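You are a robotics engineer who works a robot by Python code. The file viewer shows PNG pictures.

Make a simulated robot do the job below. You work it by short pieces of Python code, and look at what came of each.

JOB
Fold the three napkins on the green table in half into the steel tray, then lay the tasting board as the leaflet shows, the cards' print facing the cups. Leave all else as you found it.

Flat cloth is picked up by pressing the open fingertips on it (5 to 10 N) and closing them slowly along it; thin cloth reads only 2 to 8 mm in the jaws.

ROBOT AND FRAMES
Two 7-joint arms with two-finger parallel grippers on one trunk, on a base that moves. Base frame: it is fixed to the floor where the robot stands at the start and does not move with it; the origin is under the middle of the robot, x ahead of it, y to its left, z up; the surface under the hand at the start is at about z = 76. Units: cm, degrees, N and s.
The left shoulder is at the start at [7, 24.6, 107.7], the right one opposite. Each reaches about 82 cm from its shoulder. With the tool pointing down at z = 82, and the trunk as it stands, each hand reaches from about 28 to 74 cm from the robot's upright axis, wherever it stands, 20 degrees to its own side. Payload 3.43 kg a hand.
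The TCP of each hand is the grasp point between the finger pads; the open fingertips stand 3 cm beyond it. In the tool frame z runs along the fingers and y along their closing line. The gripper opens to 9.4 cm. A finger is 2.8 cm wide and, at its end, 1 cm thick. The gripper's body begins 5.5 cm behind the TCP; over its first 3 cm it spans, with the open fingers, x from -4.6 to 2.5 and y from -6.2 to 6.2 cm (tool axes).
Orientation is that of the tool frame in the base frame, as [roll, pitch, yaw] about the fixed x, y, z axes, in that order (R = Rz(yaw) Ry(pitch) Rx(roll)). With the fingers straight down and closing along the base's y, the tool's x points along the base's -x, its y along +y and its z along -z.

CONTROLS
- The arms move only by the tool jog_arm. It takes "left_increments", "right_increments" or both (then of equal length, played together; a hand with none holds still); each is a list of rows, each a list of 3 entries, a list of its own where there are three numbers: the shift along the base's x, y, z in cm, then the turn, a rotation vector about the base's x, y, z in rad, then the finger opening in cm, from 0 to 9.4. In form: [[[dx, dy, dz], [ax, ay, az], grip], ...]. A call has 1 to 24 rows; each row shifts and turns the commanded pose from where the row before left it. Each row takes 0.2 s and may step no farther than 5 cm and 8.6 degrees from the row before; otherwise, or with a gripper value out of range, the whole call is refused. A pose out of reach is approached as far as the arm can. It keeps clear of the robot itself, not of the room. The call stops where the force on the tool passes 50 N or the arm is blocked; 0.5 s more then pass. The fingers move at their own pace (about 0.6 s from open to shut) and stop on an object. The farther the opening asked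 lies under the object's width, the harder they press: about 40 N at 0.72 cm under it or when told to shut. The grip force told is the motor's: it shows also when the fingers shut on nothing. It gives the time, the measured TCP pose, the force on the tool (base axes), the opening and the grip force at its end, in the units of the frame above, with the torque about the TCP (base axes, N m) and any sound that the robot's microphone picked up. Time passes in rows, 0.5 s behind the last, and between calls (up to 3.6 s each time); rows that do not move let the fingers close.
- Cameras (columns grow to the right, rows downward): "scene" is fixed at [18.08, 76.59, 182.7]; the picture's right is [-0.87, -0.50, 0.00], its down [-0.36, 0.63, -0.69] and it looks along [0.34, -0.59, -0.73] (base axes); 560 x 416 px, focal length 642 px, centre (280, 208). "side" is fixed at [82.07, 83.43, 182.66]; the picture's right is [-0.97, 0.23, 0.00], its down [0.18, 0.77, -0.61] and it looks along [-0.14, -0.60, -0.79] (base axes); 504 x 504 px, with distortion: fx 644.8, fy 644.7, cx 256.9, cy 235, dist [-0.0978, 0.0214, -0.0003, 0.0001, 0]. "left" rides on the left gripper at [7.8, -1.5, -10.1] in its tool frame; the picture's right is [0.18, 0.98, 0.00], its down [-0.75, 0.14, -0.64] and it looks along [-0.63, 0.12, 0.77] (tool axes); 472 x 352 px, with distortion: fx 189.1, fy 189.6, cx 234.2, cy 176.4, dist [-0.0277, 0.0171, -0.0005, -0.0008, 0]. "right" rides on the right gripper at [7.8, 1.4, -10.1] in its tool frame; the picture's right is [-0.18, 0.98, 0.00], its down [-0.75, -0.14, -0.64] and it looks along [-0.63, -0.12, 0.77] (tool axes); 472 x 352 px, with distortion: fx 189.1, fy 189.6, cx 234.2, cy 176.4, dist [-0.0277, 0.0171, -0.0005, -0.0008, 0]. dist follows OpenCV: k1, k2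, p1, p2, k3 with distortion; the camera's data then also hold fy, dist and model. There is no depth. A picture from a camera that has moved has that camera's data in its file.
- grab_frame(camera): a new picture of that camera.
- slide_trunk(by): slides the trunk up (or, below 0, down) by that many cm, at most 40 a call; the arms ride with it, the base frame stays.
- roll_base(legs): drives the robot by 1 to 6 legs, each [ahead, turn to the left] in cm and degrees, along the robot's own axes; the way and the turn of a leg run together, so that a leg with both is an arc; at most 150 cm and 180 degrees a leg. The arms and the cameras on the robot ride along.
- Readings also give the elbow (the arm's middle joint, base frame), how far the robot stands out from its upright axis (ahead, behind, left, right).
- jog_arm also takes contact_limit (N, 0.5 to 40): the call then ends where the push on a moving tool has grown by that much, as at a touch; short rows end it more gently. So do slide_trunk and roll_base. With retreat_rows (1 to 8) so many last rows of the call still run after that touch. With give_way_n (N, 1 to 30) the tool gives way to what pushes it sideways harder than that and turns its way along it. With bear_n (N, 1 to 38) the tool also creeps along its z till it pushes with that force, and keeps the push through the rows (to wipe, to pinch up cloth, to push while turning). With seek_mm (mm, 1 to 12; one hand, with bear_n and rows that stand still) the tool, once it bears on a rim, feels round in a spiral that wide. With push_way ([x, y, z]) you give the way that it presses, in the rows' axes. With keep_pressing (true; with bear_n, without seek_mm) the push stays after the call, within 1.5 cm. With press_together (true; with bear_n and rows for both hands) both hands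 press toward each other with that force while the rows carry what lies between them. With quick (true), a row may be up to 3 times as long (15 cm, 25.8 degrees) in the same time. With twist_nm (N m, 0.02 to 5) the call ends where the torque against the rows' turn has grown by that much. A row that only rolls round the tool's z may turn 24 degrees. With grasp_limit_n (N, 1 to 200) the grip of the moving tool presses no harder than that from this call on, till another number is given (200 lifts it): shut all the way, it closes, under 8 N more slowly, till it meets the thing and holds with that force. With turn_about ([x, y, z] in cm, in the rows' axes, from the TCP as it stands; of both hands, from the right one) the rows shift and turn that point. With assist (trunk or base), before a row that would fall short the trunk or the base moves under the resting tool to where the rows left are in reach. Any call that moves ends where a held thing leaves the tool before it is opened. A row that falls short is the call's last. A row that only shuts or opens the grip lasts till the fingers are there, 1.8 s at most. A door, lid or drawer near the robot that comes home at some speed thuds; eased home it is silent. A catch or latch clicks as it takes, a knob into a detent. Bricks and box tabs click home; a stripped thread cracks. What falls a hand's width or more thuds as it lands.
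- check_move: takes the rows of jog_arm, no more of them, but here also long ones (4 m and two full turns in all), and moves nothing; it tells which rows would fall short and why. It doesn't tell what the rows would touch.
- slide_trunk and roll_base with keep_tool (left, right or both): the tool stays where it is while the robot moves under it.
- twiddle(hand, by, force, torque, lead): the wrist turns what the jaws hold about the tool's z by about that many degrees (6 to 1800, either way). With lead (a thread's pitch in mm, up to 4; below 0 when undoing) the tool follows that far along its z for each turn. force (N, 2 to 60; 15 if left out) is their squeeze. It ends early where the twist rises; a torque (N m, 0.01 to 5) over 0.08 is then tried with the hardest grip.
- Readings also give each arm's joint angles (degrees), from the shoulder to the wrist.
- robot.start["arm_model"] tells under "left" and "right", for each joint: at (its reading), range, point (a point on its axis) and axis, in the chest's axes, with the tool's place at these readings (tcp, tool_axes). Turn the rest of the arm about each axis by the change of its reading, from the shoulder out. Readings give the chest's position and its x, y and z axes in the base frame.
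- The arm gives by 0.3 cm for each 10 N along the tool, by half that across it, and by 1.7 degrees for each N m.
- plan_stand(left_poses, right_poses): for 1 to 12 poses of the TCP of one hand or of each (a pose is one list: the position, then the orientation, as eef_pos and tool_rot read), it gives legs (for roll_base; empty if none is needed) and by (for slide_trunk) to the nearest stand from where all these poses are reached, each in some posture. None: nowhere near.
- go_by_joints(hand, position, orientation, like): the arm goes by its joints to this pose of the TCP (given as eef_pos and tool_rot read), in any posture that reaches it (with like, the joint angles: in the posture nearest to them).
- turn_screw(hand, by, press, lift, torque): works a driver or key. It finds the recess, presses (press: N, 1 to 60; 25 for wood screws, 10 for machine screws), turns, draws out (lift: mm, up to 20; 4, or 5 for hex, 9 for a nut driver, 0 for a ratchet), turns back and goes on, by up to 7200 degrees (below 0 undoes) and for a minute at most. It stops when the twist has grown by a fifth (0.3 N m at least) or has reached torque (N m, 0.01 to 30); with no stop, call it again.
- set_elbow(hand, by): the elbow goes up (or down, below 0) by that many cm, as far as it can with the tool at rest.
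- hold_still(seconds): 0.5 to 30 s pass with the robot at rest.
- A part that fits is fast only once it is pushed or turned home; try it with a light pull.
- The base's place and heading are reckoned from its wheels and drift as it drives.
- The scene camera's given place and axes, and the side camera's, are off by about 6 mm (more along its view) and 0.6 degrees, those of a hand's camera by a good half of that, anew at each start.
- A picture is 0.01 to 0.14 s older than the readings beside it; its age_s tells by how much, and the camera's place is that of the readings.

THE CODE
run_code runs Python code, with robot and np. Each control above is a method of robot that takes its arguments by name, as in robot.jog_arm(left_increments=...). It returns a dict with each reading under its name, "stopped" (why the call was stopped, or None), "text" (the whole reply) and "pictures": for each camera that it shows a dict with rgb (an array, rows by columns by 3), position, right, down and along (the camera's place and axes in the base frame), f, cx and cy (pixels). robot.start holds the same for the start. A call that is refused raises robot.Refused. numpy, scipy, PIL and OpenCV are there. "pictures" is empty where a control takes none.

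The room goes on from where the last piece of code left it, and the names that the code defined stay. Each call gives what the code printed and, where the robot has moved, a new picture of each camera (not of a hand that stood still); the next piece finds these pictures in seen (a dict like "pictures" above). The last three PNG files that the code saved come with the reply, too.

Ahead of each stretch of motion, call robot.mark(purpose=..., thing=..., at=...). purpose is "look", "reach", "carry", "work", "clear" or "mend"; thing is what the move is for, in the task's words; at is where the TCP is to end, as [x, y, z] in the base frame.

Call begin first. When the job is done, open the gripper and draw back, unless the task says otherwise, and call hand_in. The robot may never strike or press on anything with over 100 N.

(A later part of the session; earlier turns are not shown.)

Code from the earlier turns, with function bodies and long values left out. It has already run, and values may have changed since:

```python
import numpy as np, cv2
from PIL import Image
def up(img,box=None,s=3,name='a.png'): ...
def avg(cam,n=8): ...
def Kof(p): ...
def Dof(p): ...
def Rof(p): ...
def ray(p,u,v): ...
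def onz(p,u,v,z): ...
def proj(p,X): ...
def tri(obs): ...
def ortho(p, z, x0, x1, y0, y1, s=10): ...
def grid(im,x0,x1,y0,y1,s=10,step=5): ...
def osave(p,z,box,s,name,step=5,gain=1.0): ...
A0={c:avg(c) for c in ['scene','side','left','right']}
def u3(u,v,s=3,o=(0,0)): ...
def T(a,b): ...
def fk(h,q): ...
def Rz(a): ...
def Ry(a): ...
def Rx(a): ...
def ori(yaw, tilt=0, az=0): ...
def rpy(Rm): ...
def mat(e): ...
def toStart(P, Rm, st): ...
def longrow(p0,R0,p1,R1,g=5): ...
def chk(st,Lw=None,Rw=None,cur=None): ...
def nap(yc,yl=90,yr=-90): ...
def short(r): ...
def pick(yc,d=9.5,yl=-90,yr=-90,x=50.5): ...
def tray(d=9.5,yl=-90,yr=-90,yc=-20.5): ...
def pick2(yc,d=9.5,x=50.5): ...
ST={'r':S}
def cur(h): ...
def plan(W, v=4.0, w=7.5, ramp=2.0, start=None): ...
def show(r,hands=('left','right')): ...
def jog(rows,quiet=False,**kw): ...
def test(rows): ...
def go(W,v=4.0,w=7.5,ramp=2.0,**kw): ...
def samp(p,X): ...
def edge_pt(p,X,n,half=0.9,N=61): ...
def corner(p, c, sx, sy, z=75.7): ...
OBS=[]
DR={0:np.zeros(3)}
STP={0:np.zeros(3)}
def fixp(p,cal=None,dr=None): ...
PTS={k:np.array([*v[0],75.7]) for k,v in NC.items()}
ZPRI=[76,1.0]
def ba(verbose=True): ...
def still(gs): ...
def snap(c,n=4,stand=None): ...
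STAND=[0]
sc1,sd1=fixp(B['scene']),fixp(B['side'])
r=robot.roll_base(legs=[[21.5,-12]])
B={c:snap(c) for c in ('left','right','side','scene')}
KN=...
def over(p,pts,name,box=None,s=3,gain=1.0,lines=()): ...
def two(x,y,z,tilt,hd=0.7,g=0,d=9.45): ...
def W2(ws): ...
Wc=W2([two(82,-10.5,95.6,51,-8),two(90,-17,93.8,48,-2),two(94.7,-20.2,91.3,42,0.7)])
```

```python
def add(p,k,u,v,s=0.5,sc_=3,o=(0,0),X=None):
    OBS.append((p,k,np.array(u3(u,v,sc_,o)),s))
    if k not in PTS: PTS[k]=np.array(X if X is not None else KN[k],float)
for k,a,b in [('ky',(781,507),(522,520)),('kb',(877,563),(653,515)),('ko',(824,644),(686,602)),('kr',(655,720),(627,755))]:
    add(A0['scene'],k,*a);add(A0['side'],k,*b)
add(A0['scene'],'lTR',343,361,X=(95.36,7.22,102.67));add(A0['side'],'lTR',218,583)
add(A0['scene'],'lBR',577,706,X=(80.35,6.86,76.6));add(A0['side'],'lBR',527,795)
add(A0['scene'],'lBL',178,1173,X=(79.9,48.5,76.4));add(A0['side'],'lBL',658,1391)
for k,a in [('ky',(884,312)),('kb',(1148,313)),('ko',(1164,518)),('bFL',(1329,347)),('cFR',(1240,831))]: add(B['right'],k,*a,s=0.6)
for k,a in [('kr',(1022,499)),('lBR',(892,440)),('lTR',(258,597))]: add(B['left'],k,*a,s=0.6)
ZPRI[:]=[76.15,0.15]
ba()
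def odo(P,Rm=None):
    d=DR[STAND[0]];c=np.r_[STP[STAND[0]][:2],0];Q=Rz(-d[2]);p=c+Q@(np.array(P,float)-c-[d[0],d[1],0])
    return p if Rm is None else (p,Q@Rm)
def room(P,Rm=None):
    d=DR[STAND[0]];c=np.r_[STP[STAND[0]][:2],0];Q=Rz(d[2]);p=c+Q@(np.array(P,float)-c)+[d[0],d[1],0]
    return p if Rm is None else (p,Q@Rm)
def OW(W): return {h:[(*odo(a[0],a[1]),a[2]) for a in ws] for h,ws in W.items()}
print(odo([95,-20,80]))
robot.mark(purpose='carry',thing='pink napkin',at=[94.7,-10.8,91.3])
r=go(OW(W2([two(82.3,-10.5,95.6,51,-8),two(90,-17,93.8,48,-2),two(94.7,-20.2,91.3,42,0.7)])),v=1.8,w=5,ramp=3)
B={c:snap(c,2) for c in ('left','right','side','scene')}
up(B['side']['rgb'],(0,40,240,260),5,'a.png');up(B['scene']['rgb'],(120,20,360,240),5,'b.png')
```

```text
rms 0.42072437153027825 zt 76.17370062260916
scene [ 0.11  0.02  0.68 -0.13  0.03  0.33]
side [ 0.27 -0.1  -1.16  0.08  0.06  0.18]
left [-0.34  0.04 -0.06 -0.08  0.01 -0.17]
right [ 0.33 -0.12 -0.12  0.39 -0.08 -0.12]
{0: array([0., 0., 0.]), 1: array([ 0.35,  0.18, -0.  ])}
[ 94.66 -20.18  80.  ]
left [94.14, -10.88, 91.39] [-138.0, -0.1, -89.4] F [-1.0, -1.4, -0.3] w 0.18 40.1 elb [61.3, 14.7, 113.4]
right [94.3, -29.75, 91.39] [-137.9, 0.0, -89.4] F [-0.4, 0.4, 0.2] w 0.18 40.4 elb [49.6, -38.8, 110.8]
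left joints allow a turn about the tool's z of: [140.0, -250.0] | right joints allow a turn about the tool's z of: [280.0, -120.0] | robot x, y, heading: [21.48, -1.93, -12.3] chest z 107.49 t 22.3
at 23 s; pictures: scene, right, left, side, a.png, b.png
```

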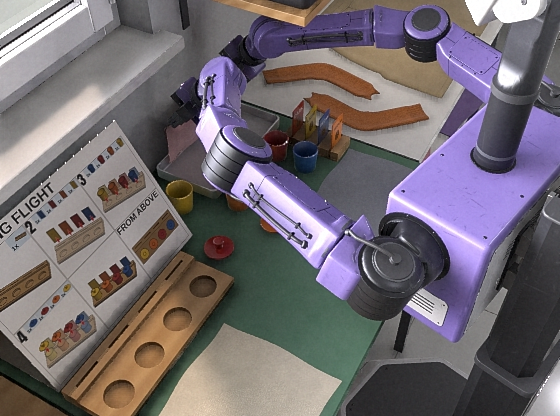

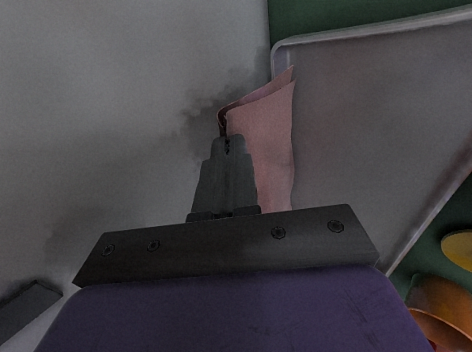

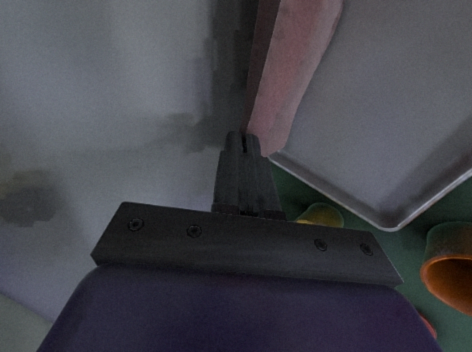

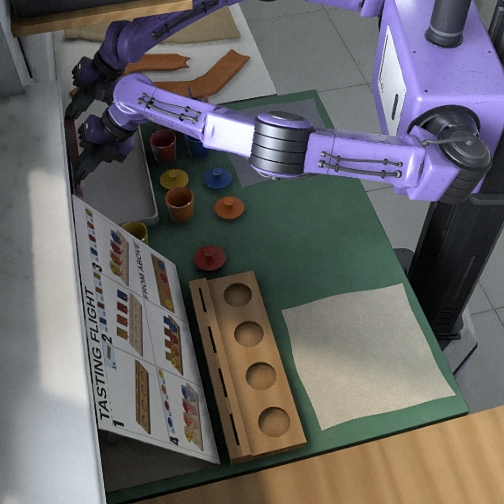

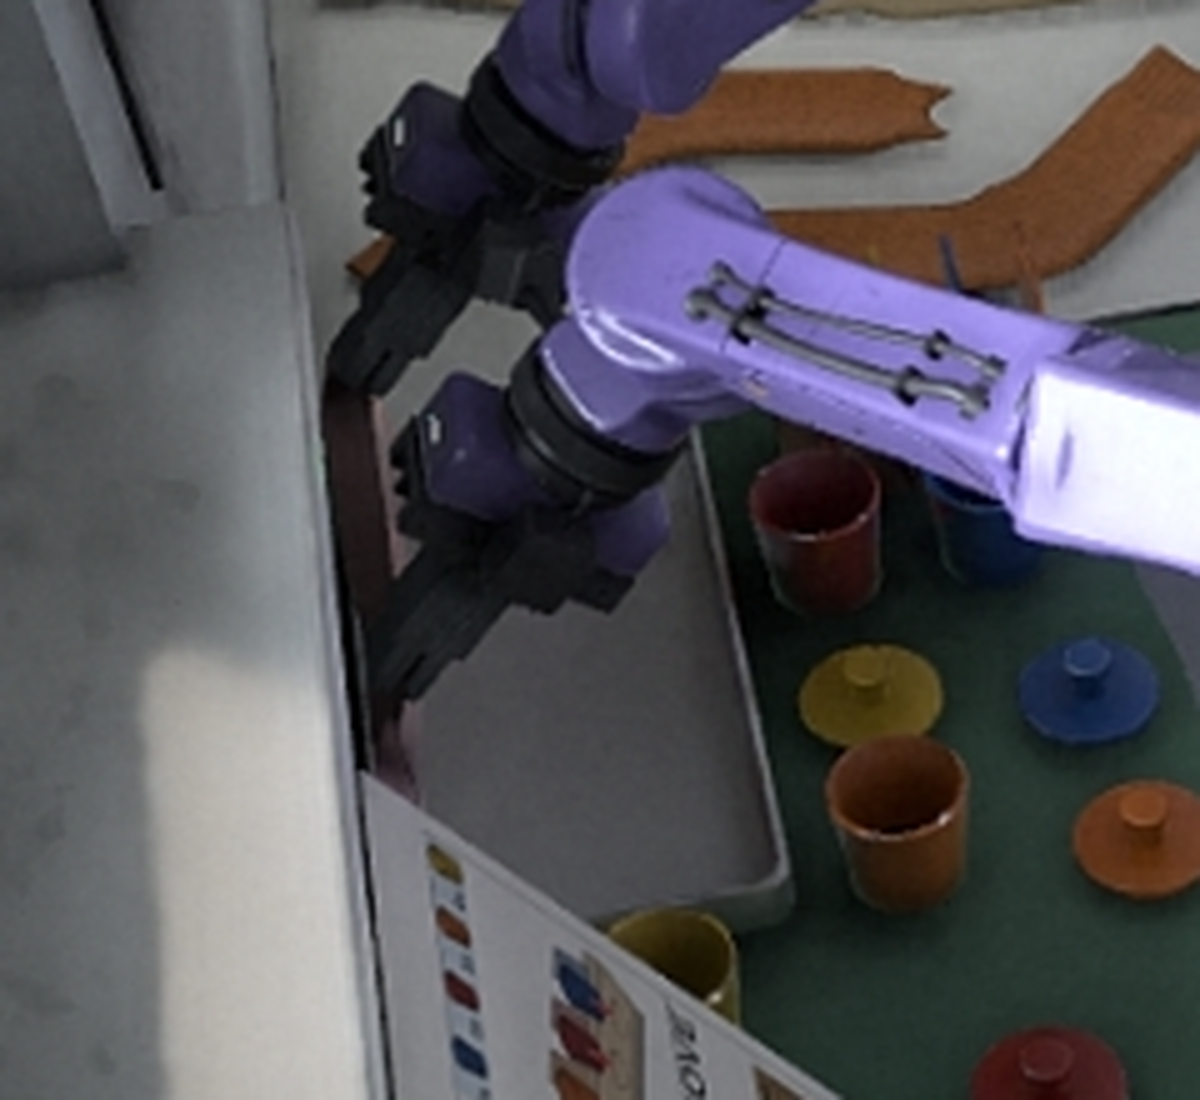

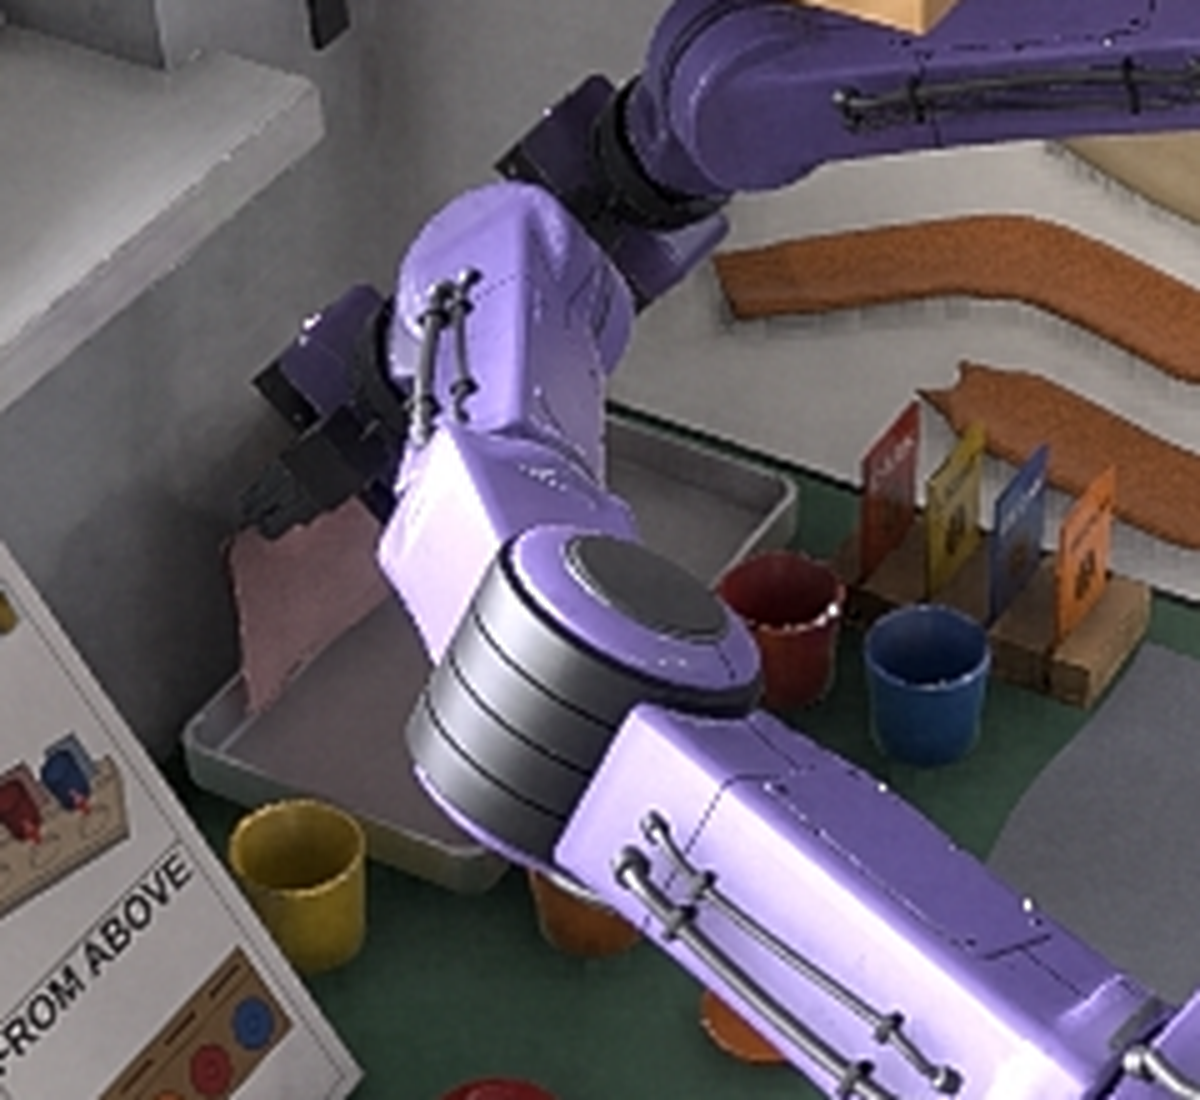

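```python
def tip(x,y,z,tilt,hd=0.7,g=0,d=9.45):
    zd=ori(-90+hd,tilt,hd)[:,2];c=np.array([x,y,z])-3*zd
    return two(*c,tilt,hd,g,d)
def laypath(dz=0,dx=0,y=-20.2,d=9.45):
    return [tip(x+dx,y,z+dz,t,d=d) for x,z,t in [(97.1,87.4,41),(95.4,85.7,37),(92.6,83.3,29),(89.6,80.3,20),(87.4,78.1,14),(86.8,77.6,12)]]
robot.mark(purpose='work',thing='pink napkin',at=[86,-10.8,80.5])
r=go(OW(W2(laypath())),v=0.9,w=3,ramp=2)
B={c:snap(c,2) for c in ('left','right','side','scene')}
up(B['side']['rgb'],(0,40,240,260),5,'a.png');over(B['left'],{},'b.png',gain=1.5,s=2);over(B['right'],{},'c.png',gain=1.5,s=2)
```

```text
left [85.67, -11.0, 80.54] [-167.9, 0.1, -89.4] F [0.7, -0.2, -0.4] w 0.18 40.5 elb [61.8, 14.3, 108.6]
right [85.96, -29.86, 80.58] [-167.9, 0.2, -89.2] F [-0.1, -0.7, 0.1] w 0.18 40.1 elb [50.2, -37.6, 107.0]
left joints allow a turn about the tool's z of: [120.0, -230.0] | right joints allow a turn about the tool's z of: [240.0, -120.0] | robot x, y, heading: [21.48, -1.93, -12.3] chest z 107.54 t 27.0
at 27 s; pictures: scene, right, left, side, a.png, b.png, c.png
```

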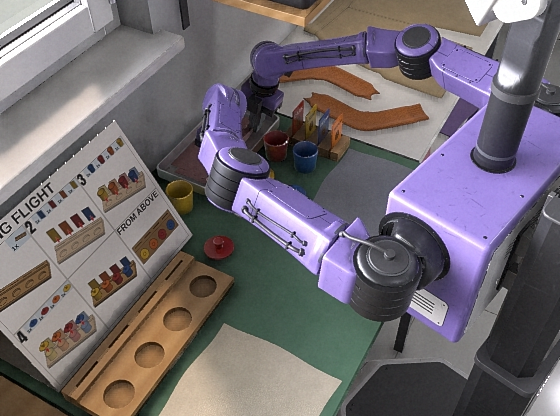

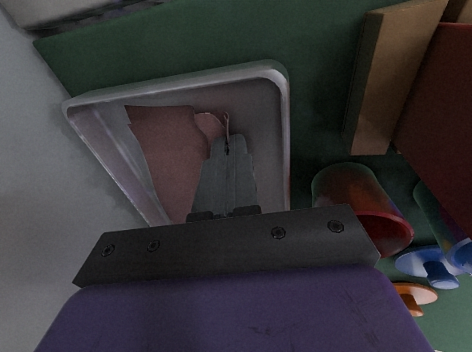

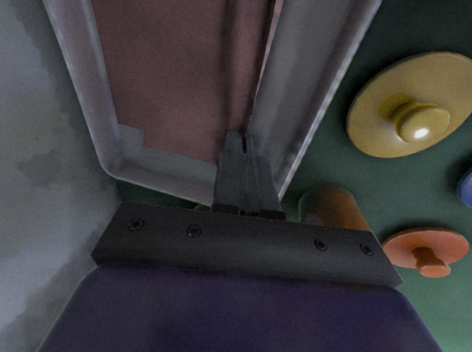

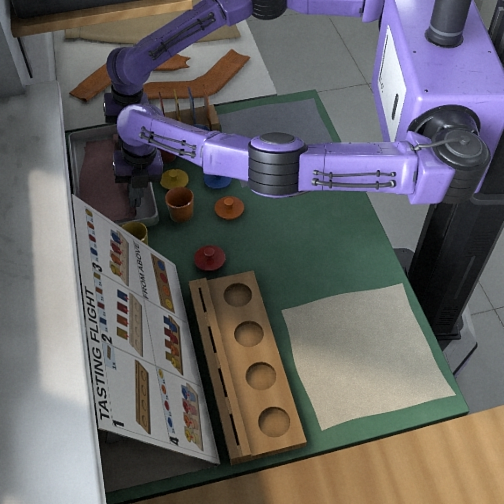

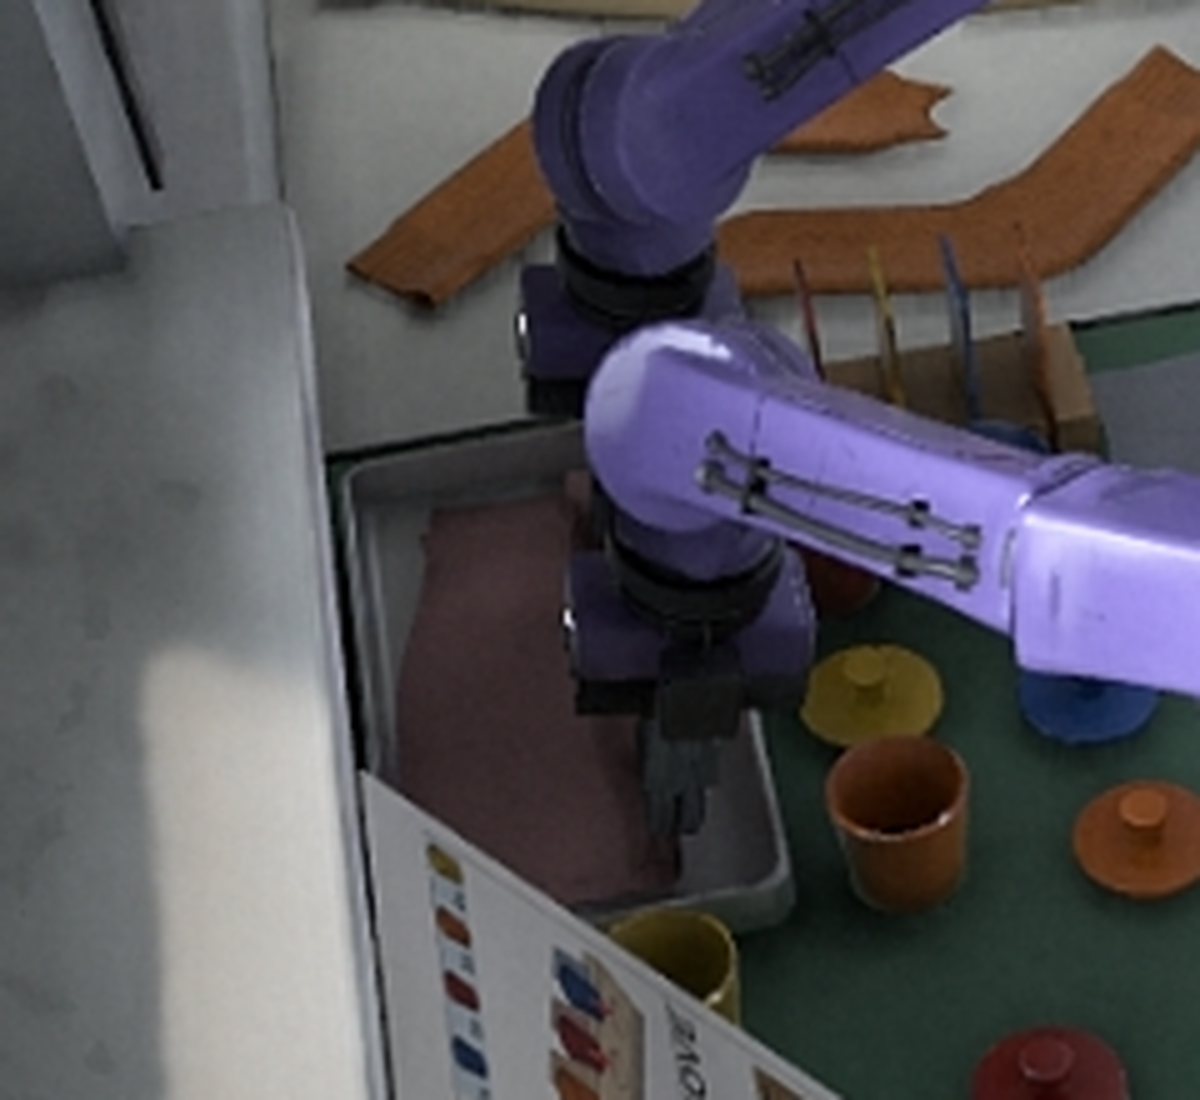

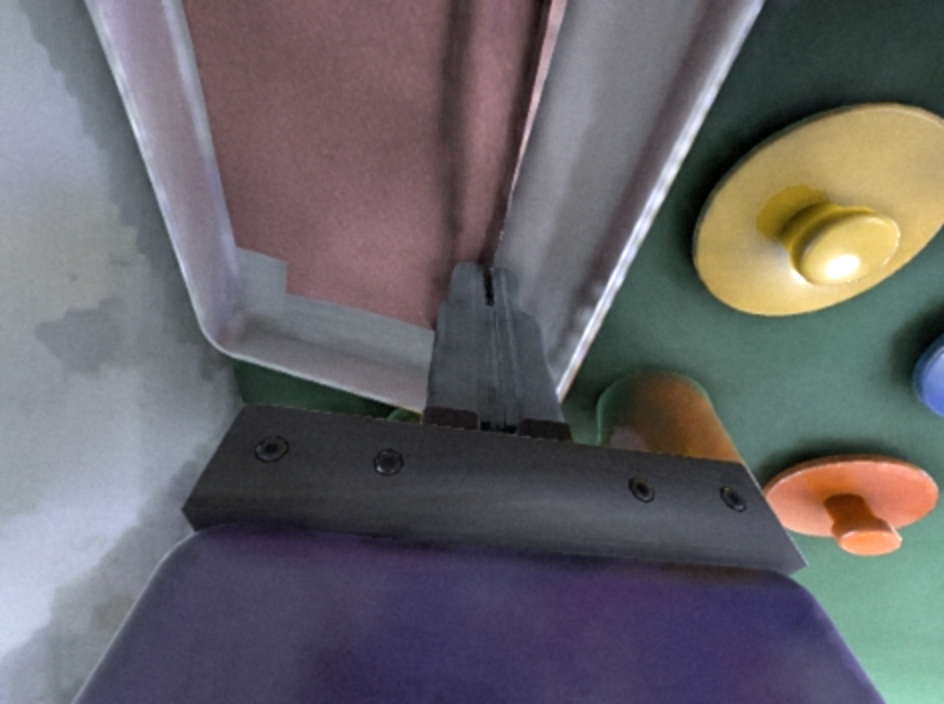

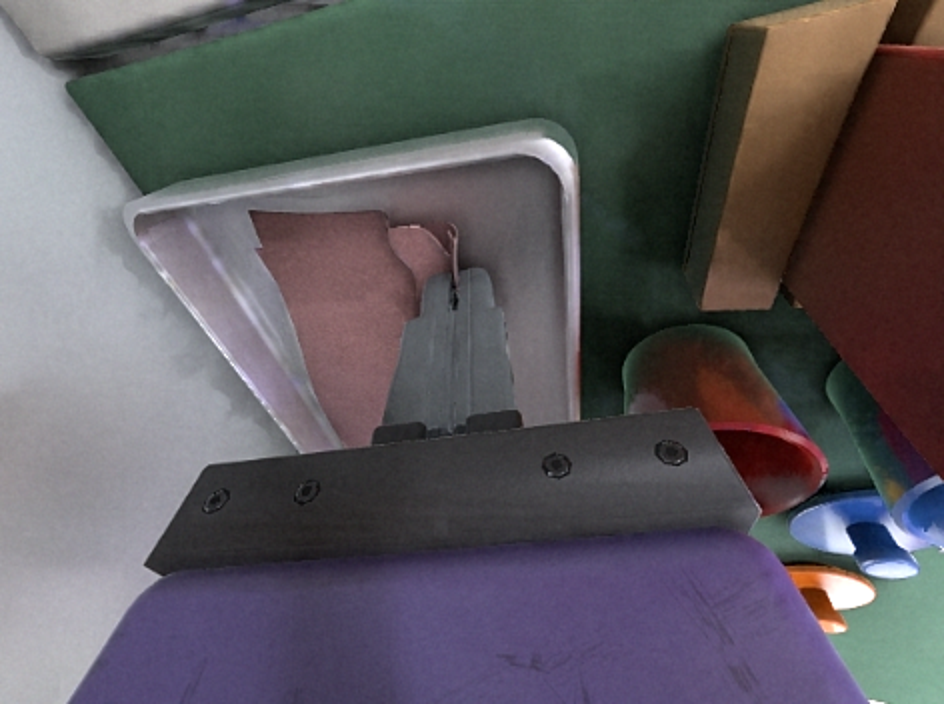

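```python
osave(fixp(B['left']),76.6,(80,102,-26,0),36,'a.png',step=2,gain=1.8);osave(fixp(B['right']),76.6,(80,102,-40,-14),36,'b.png',step=2,gain=1.8);osave(fixp(B['side']),76.6,(80,102,-40,0),30,'c.png',step=2,gain=2.2)
```

```text
at 27 s; pictures: a.png, b.png, c.png
```

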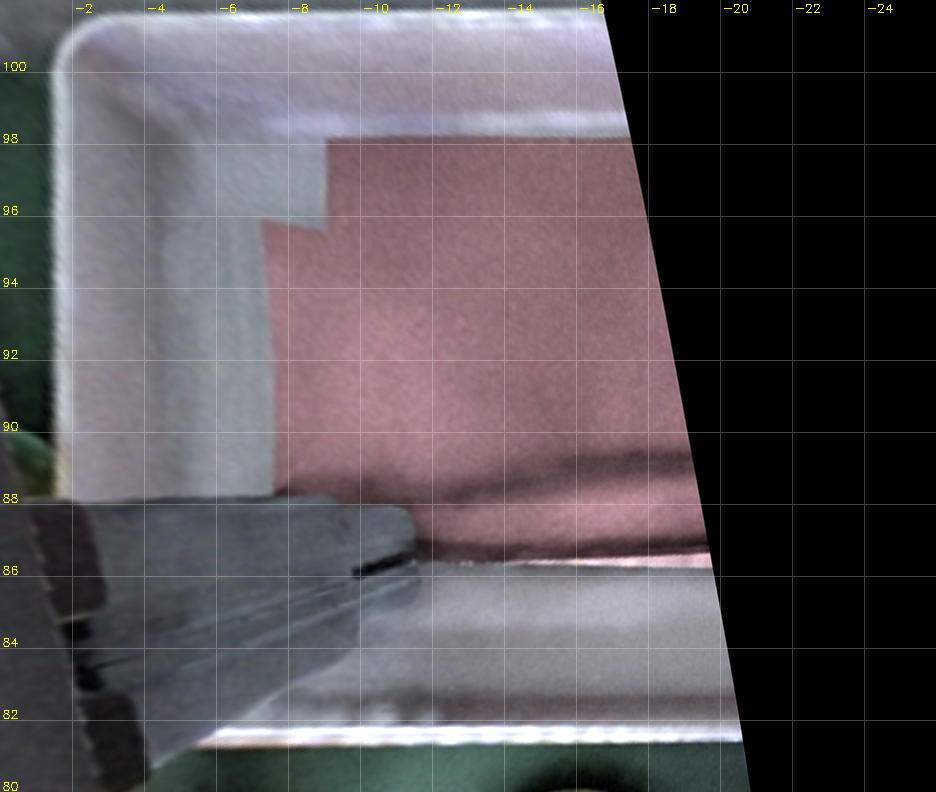

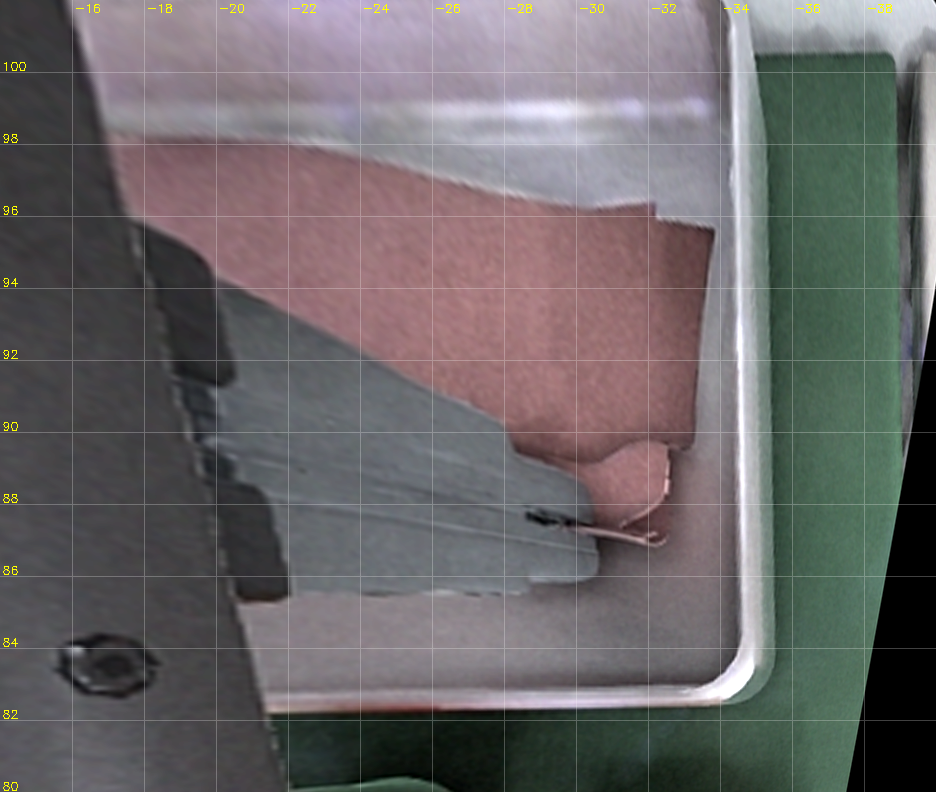

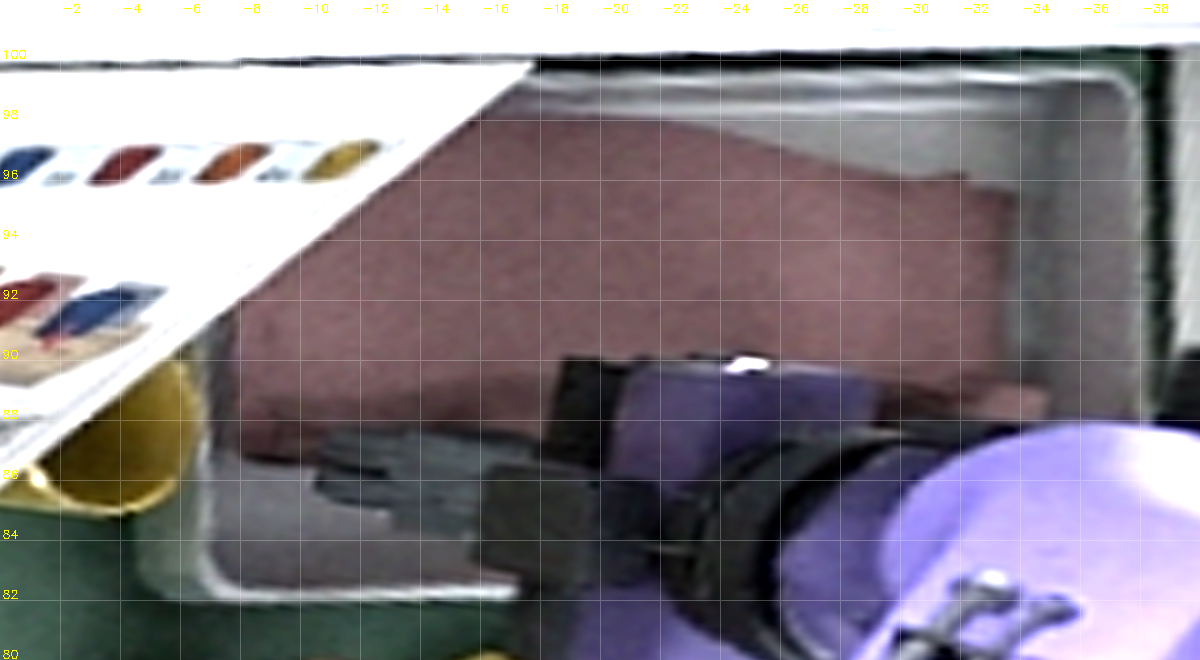

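```python
robot.mark(purpose='clear',thing='pink napkin',at=[83.5,-10.8,85])
rows=plan(OW(W2([tip(86.3,-20.35,78.2,12,g=2),tip(85.2,-20.35,79.4,12,g=2),tip(84.3,-20.35,82,14,g=2)])),v=0.9,w=3,ramp=1.5)
for h in rows:
    for a in rows[h]: a[2]=2.0
    rows[h]=still([1.6,2,2])+rows[h]
r=jog(rows)
B={c:snap(c,2) for c in ('left','right','side')}
osave(fixp(B['left']),76.6,(80,102,-26,0),36,'a.png',step=2,gain=1.8);osave(fixp(B['right']),76.6,(80,102,-40,-14),36,'b.png',step=2,gain=1.8);osave(fixp(B['side']),76.6,(80,102,-40,0),30,'c.png',step=2,gain=2.2)
```

```text
left [83.21, -11.07, 84.84] [-166.2, 0.1, -89.2] F [0.2, 0.0, -0.5] w 1.98 0.0 elb [61.8, 16.5, 112.1]
right [83.38, -30.03, 84.86] [-166.2, -0.3, -89.3] F [0.6, -0.3, -0.6] w 1.98 0.1 elb [48.2, -41.7, 110.6]
left joints allow a turn about the tool's z of: [130.0, -220.0] | right joints allow a turn about the tool's z of: [260.0, -130.0] | robot x, y, heading: [21.48, -1.93, -12.3] chest z 107.57 t 29.9
at 30 s; pictures: scene, right, left, side, a.png, b.png, c.png
```

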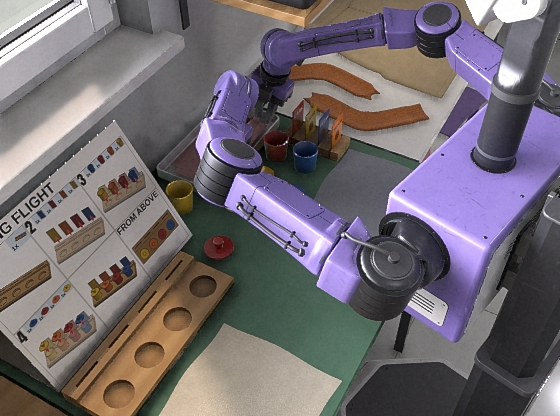

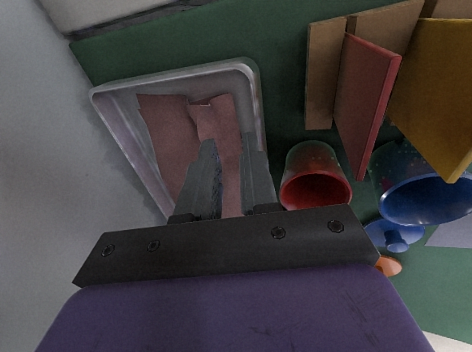

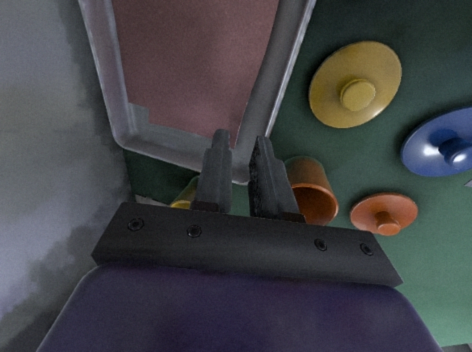

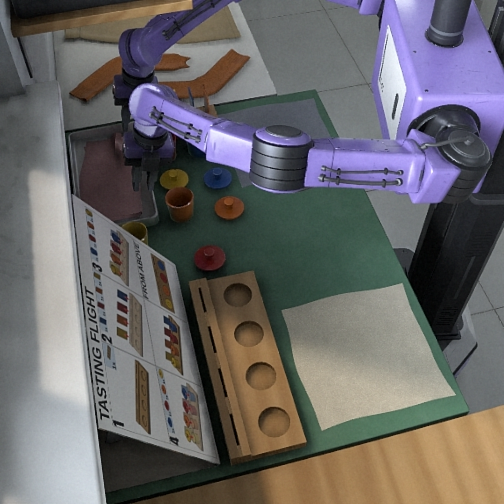

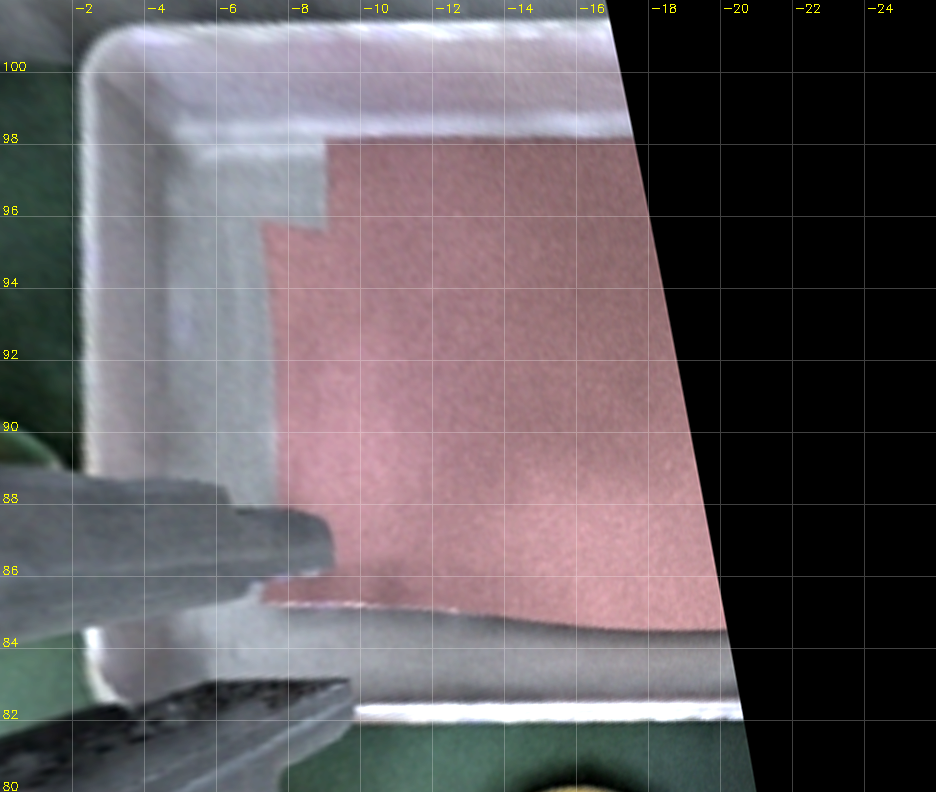

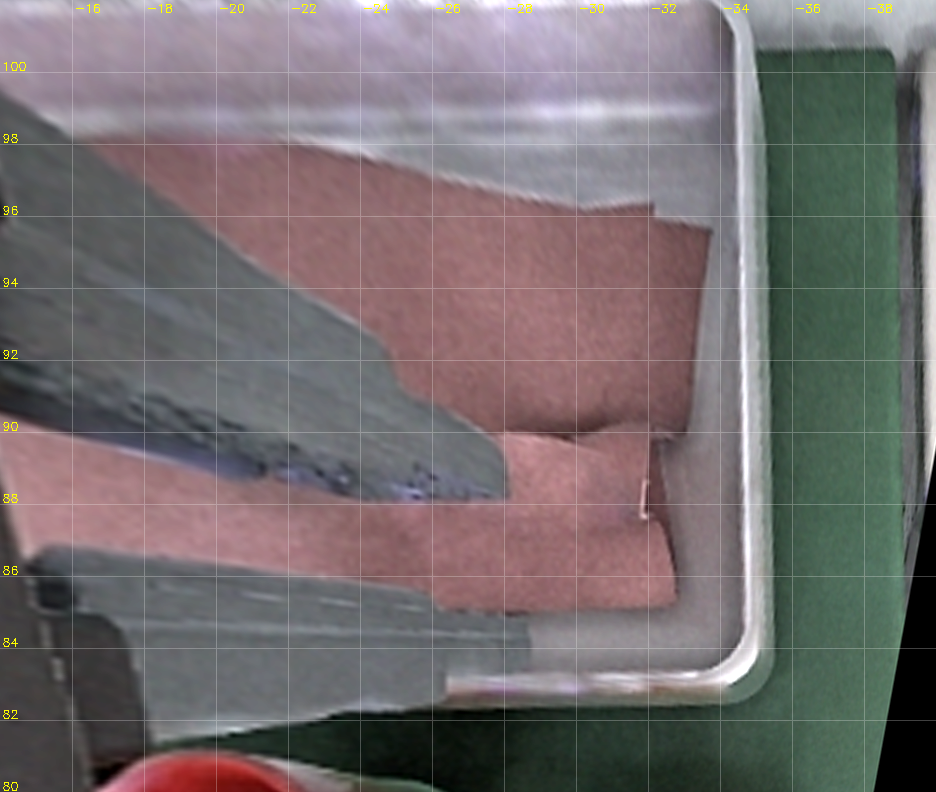

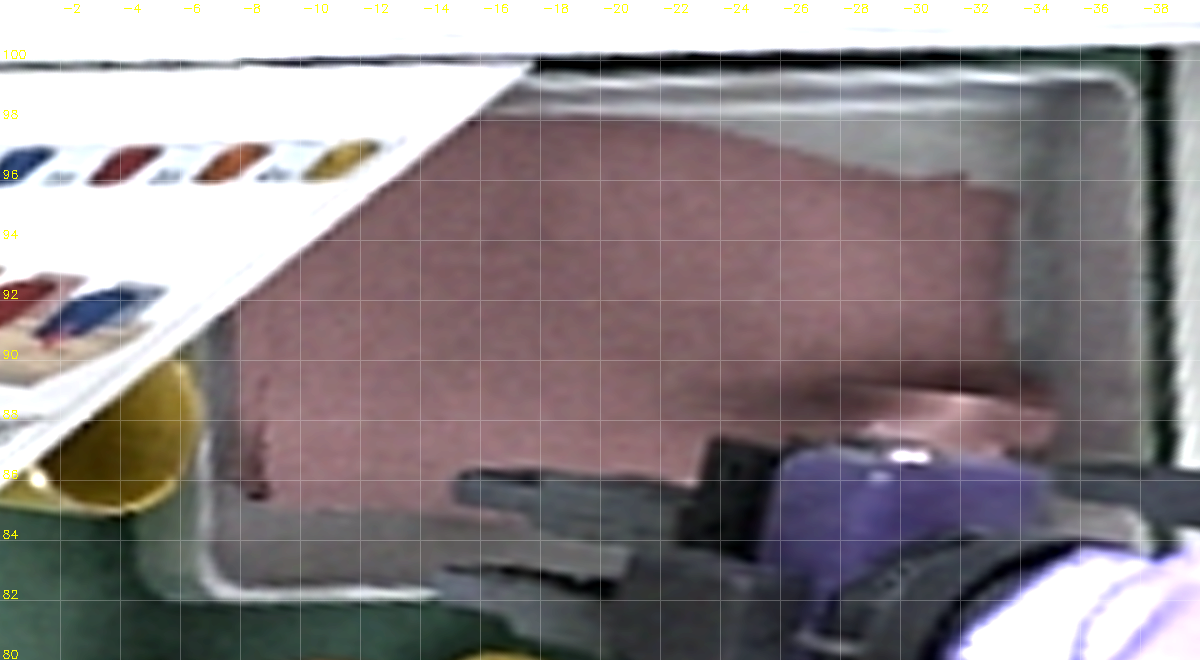

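```python
def tip1(x,y,z,tilt,g=0,hd=0.7):
    Rm=ori(-90+hd,tilt,hd);return (np.array([x,y,z])-3*Rm[:,2],Rm,g)
robot.mark(purpose='mend',thing='pink napkin',at=[93,-11.6,79.6])
r=go(OW({'left':[tip1(91.5,-11.2,80.5,24),tip1(94.3,-11.6,77.4,27)]}),v=2.2,w=5)
if r:
    rows=still([0]*4)+[[[-2.3/7,1.1/7,0],[0,0,0],0]]*7+still([0])
    r=jog({'left':rows},bear_n=3)
    B={c:snap(c,2) for c in ('left','right','side')}
    osave(fixp(B['left']),76.6,(80,102,-26,0),36,'a.png',step=2,gain=1.8);osave(fixp(B['right']),76.6,(80,102,-40,-14),36,'b.png',step=2,gain=1.8);osave(fixp(B['side']),76.6,(80,102,-40,0),30,'c.png',step=2,gain=2.2)
```

```text
left [92.5, -11.8, 80.15] [-152.8, -0.2, -89.2] F [-0.5, 0.2, 0.8] w 0.0 30.7 elb [60.8, 10.9, 106.1]
left joints allow a turn about the tool's z of: [120.0, -220.0] | robot x, y, heading: [21.48, -1.93, -12.3] chest z 107.57 t 31.9
left [90.65, -10.72, 79.64] [-152.4, -0.2, -89.2] F [0.0, -1.7, 6.8] w 0.0 31.4 elb [61.7, 13.6, 107.5]
left joints allow a turn about the tool's z of: [130.0, -220.0] | robot x, y, heading: [21.48, -1.93, -12.3] chest z 107.58 t 34.6
at 35 s; pictures: scene, left, side, a.png, b.png, c.png
```

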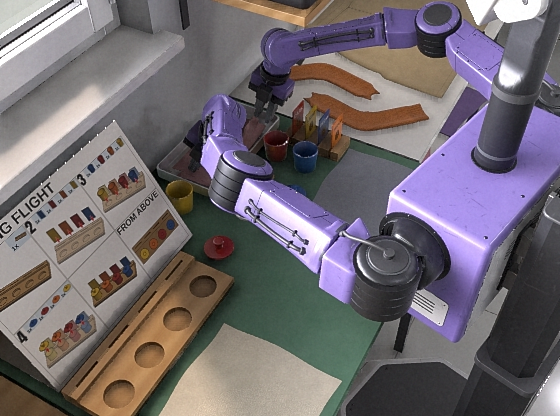

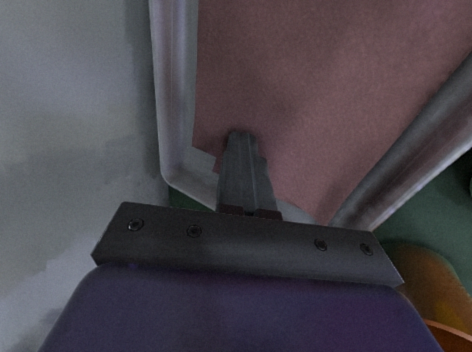

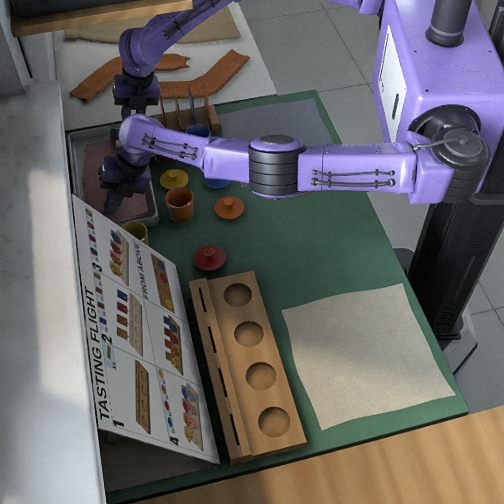

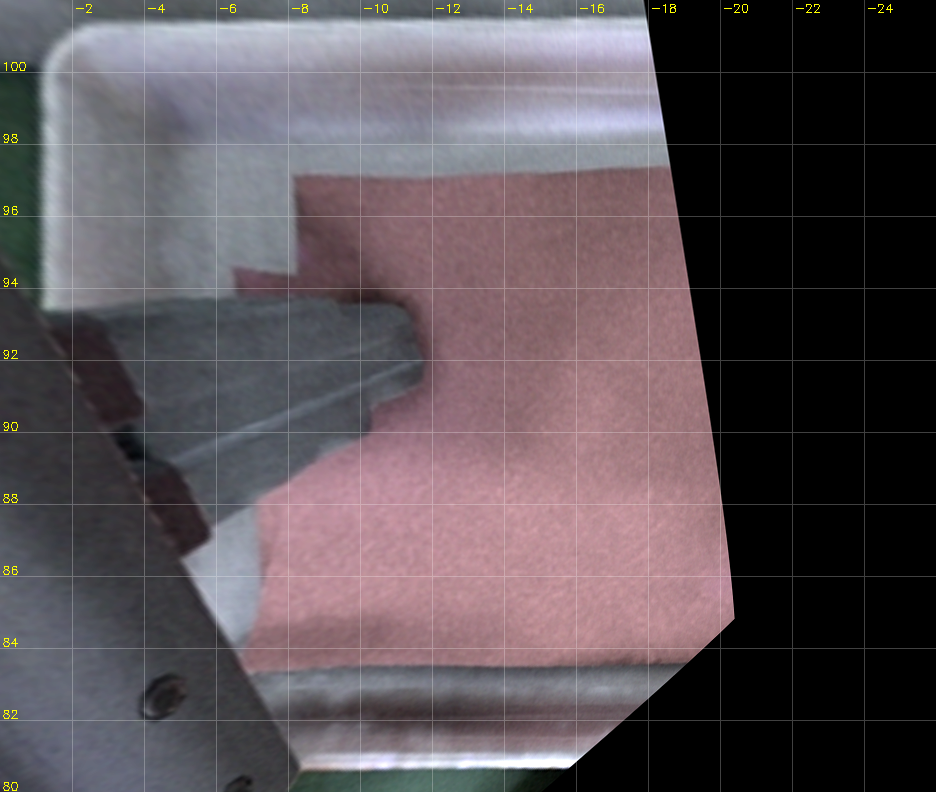

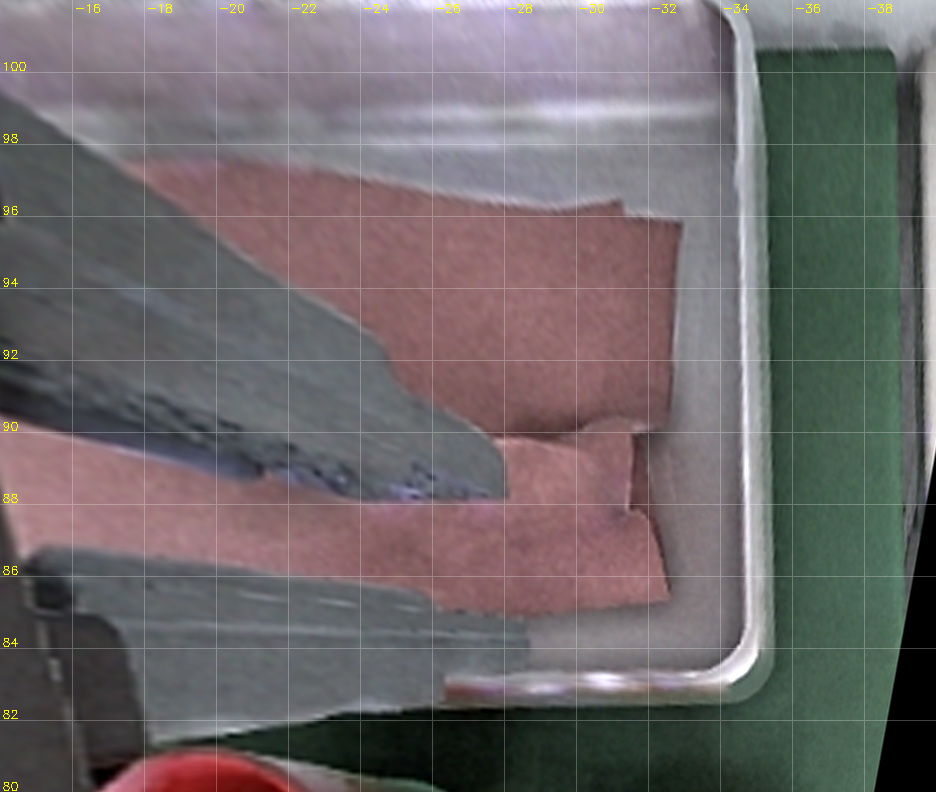

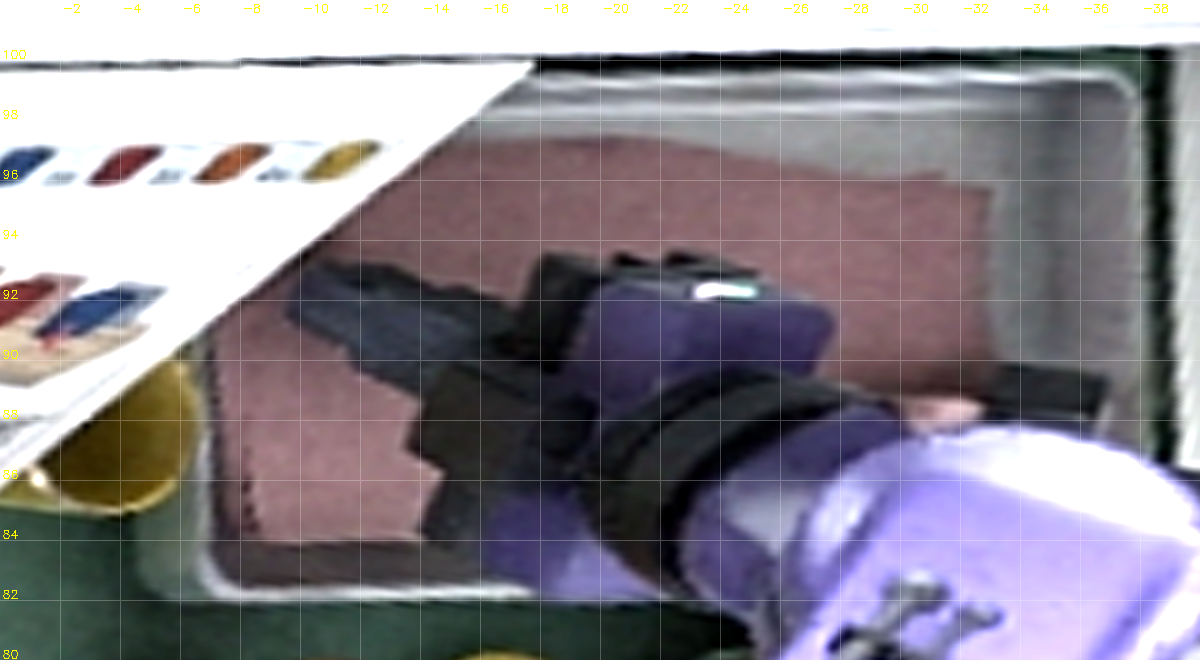

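```python
robot.mark(purpose='mend',thing='pink napkin',at=[93,-11,79.4])
r=go(OW({'left':[tip1(93,-10.9,78.4,31),tip1(95.6,-12,78.4,38),tip1(97.0,-12.6,77.45,40)]}),v=1.5,w=5)
if r:
    r=jog({'left':still([0]*5)},bear_n=3,keep_pressing=True)
    p,Rm=room(*cur('left'));print('tip',p+3*Rm[:,2])
    B={c:snap(c,2) for c in ('left',)}
    osave(fixp(B['left']),76.6,(80,102,-26,0),36,'a.png',step=2,gain=1.8)
```

```text
left [94.7, -12.77, 79.46] [-140.5, 0.3, -89.4] F [-0.9, -0.1, 0.5] w 0.0 30.9 elb [60.3, 9.7, 104.9]
left joints allow a turn about the tool's z of: [140.0, -220.0] | robot x, y, heading: [21.48, -1.93, -12.3] chest z 107.57 t 36.2
left [94.75, -12.75, 79.45] [-140.4, 0.3, -89.3] F [-1.2, 0.1, 2.2] w 0.0 30.8 elb [60.3, 9.6, 104.8]
left joints allow a turn about the tool's z of: [140.0, -220.0] | robot x, y, heading: [21.48, -1.93, -12.3] chest z 107.57 t 37.4
tip [ 97.01 -12.54  77.14]
at 37 s; pictures: scene, left, side, a.png
```

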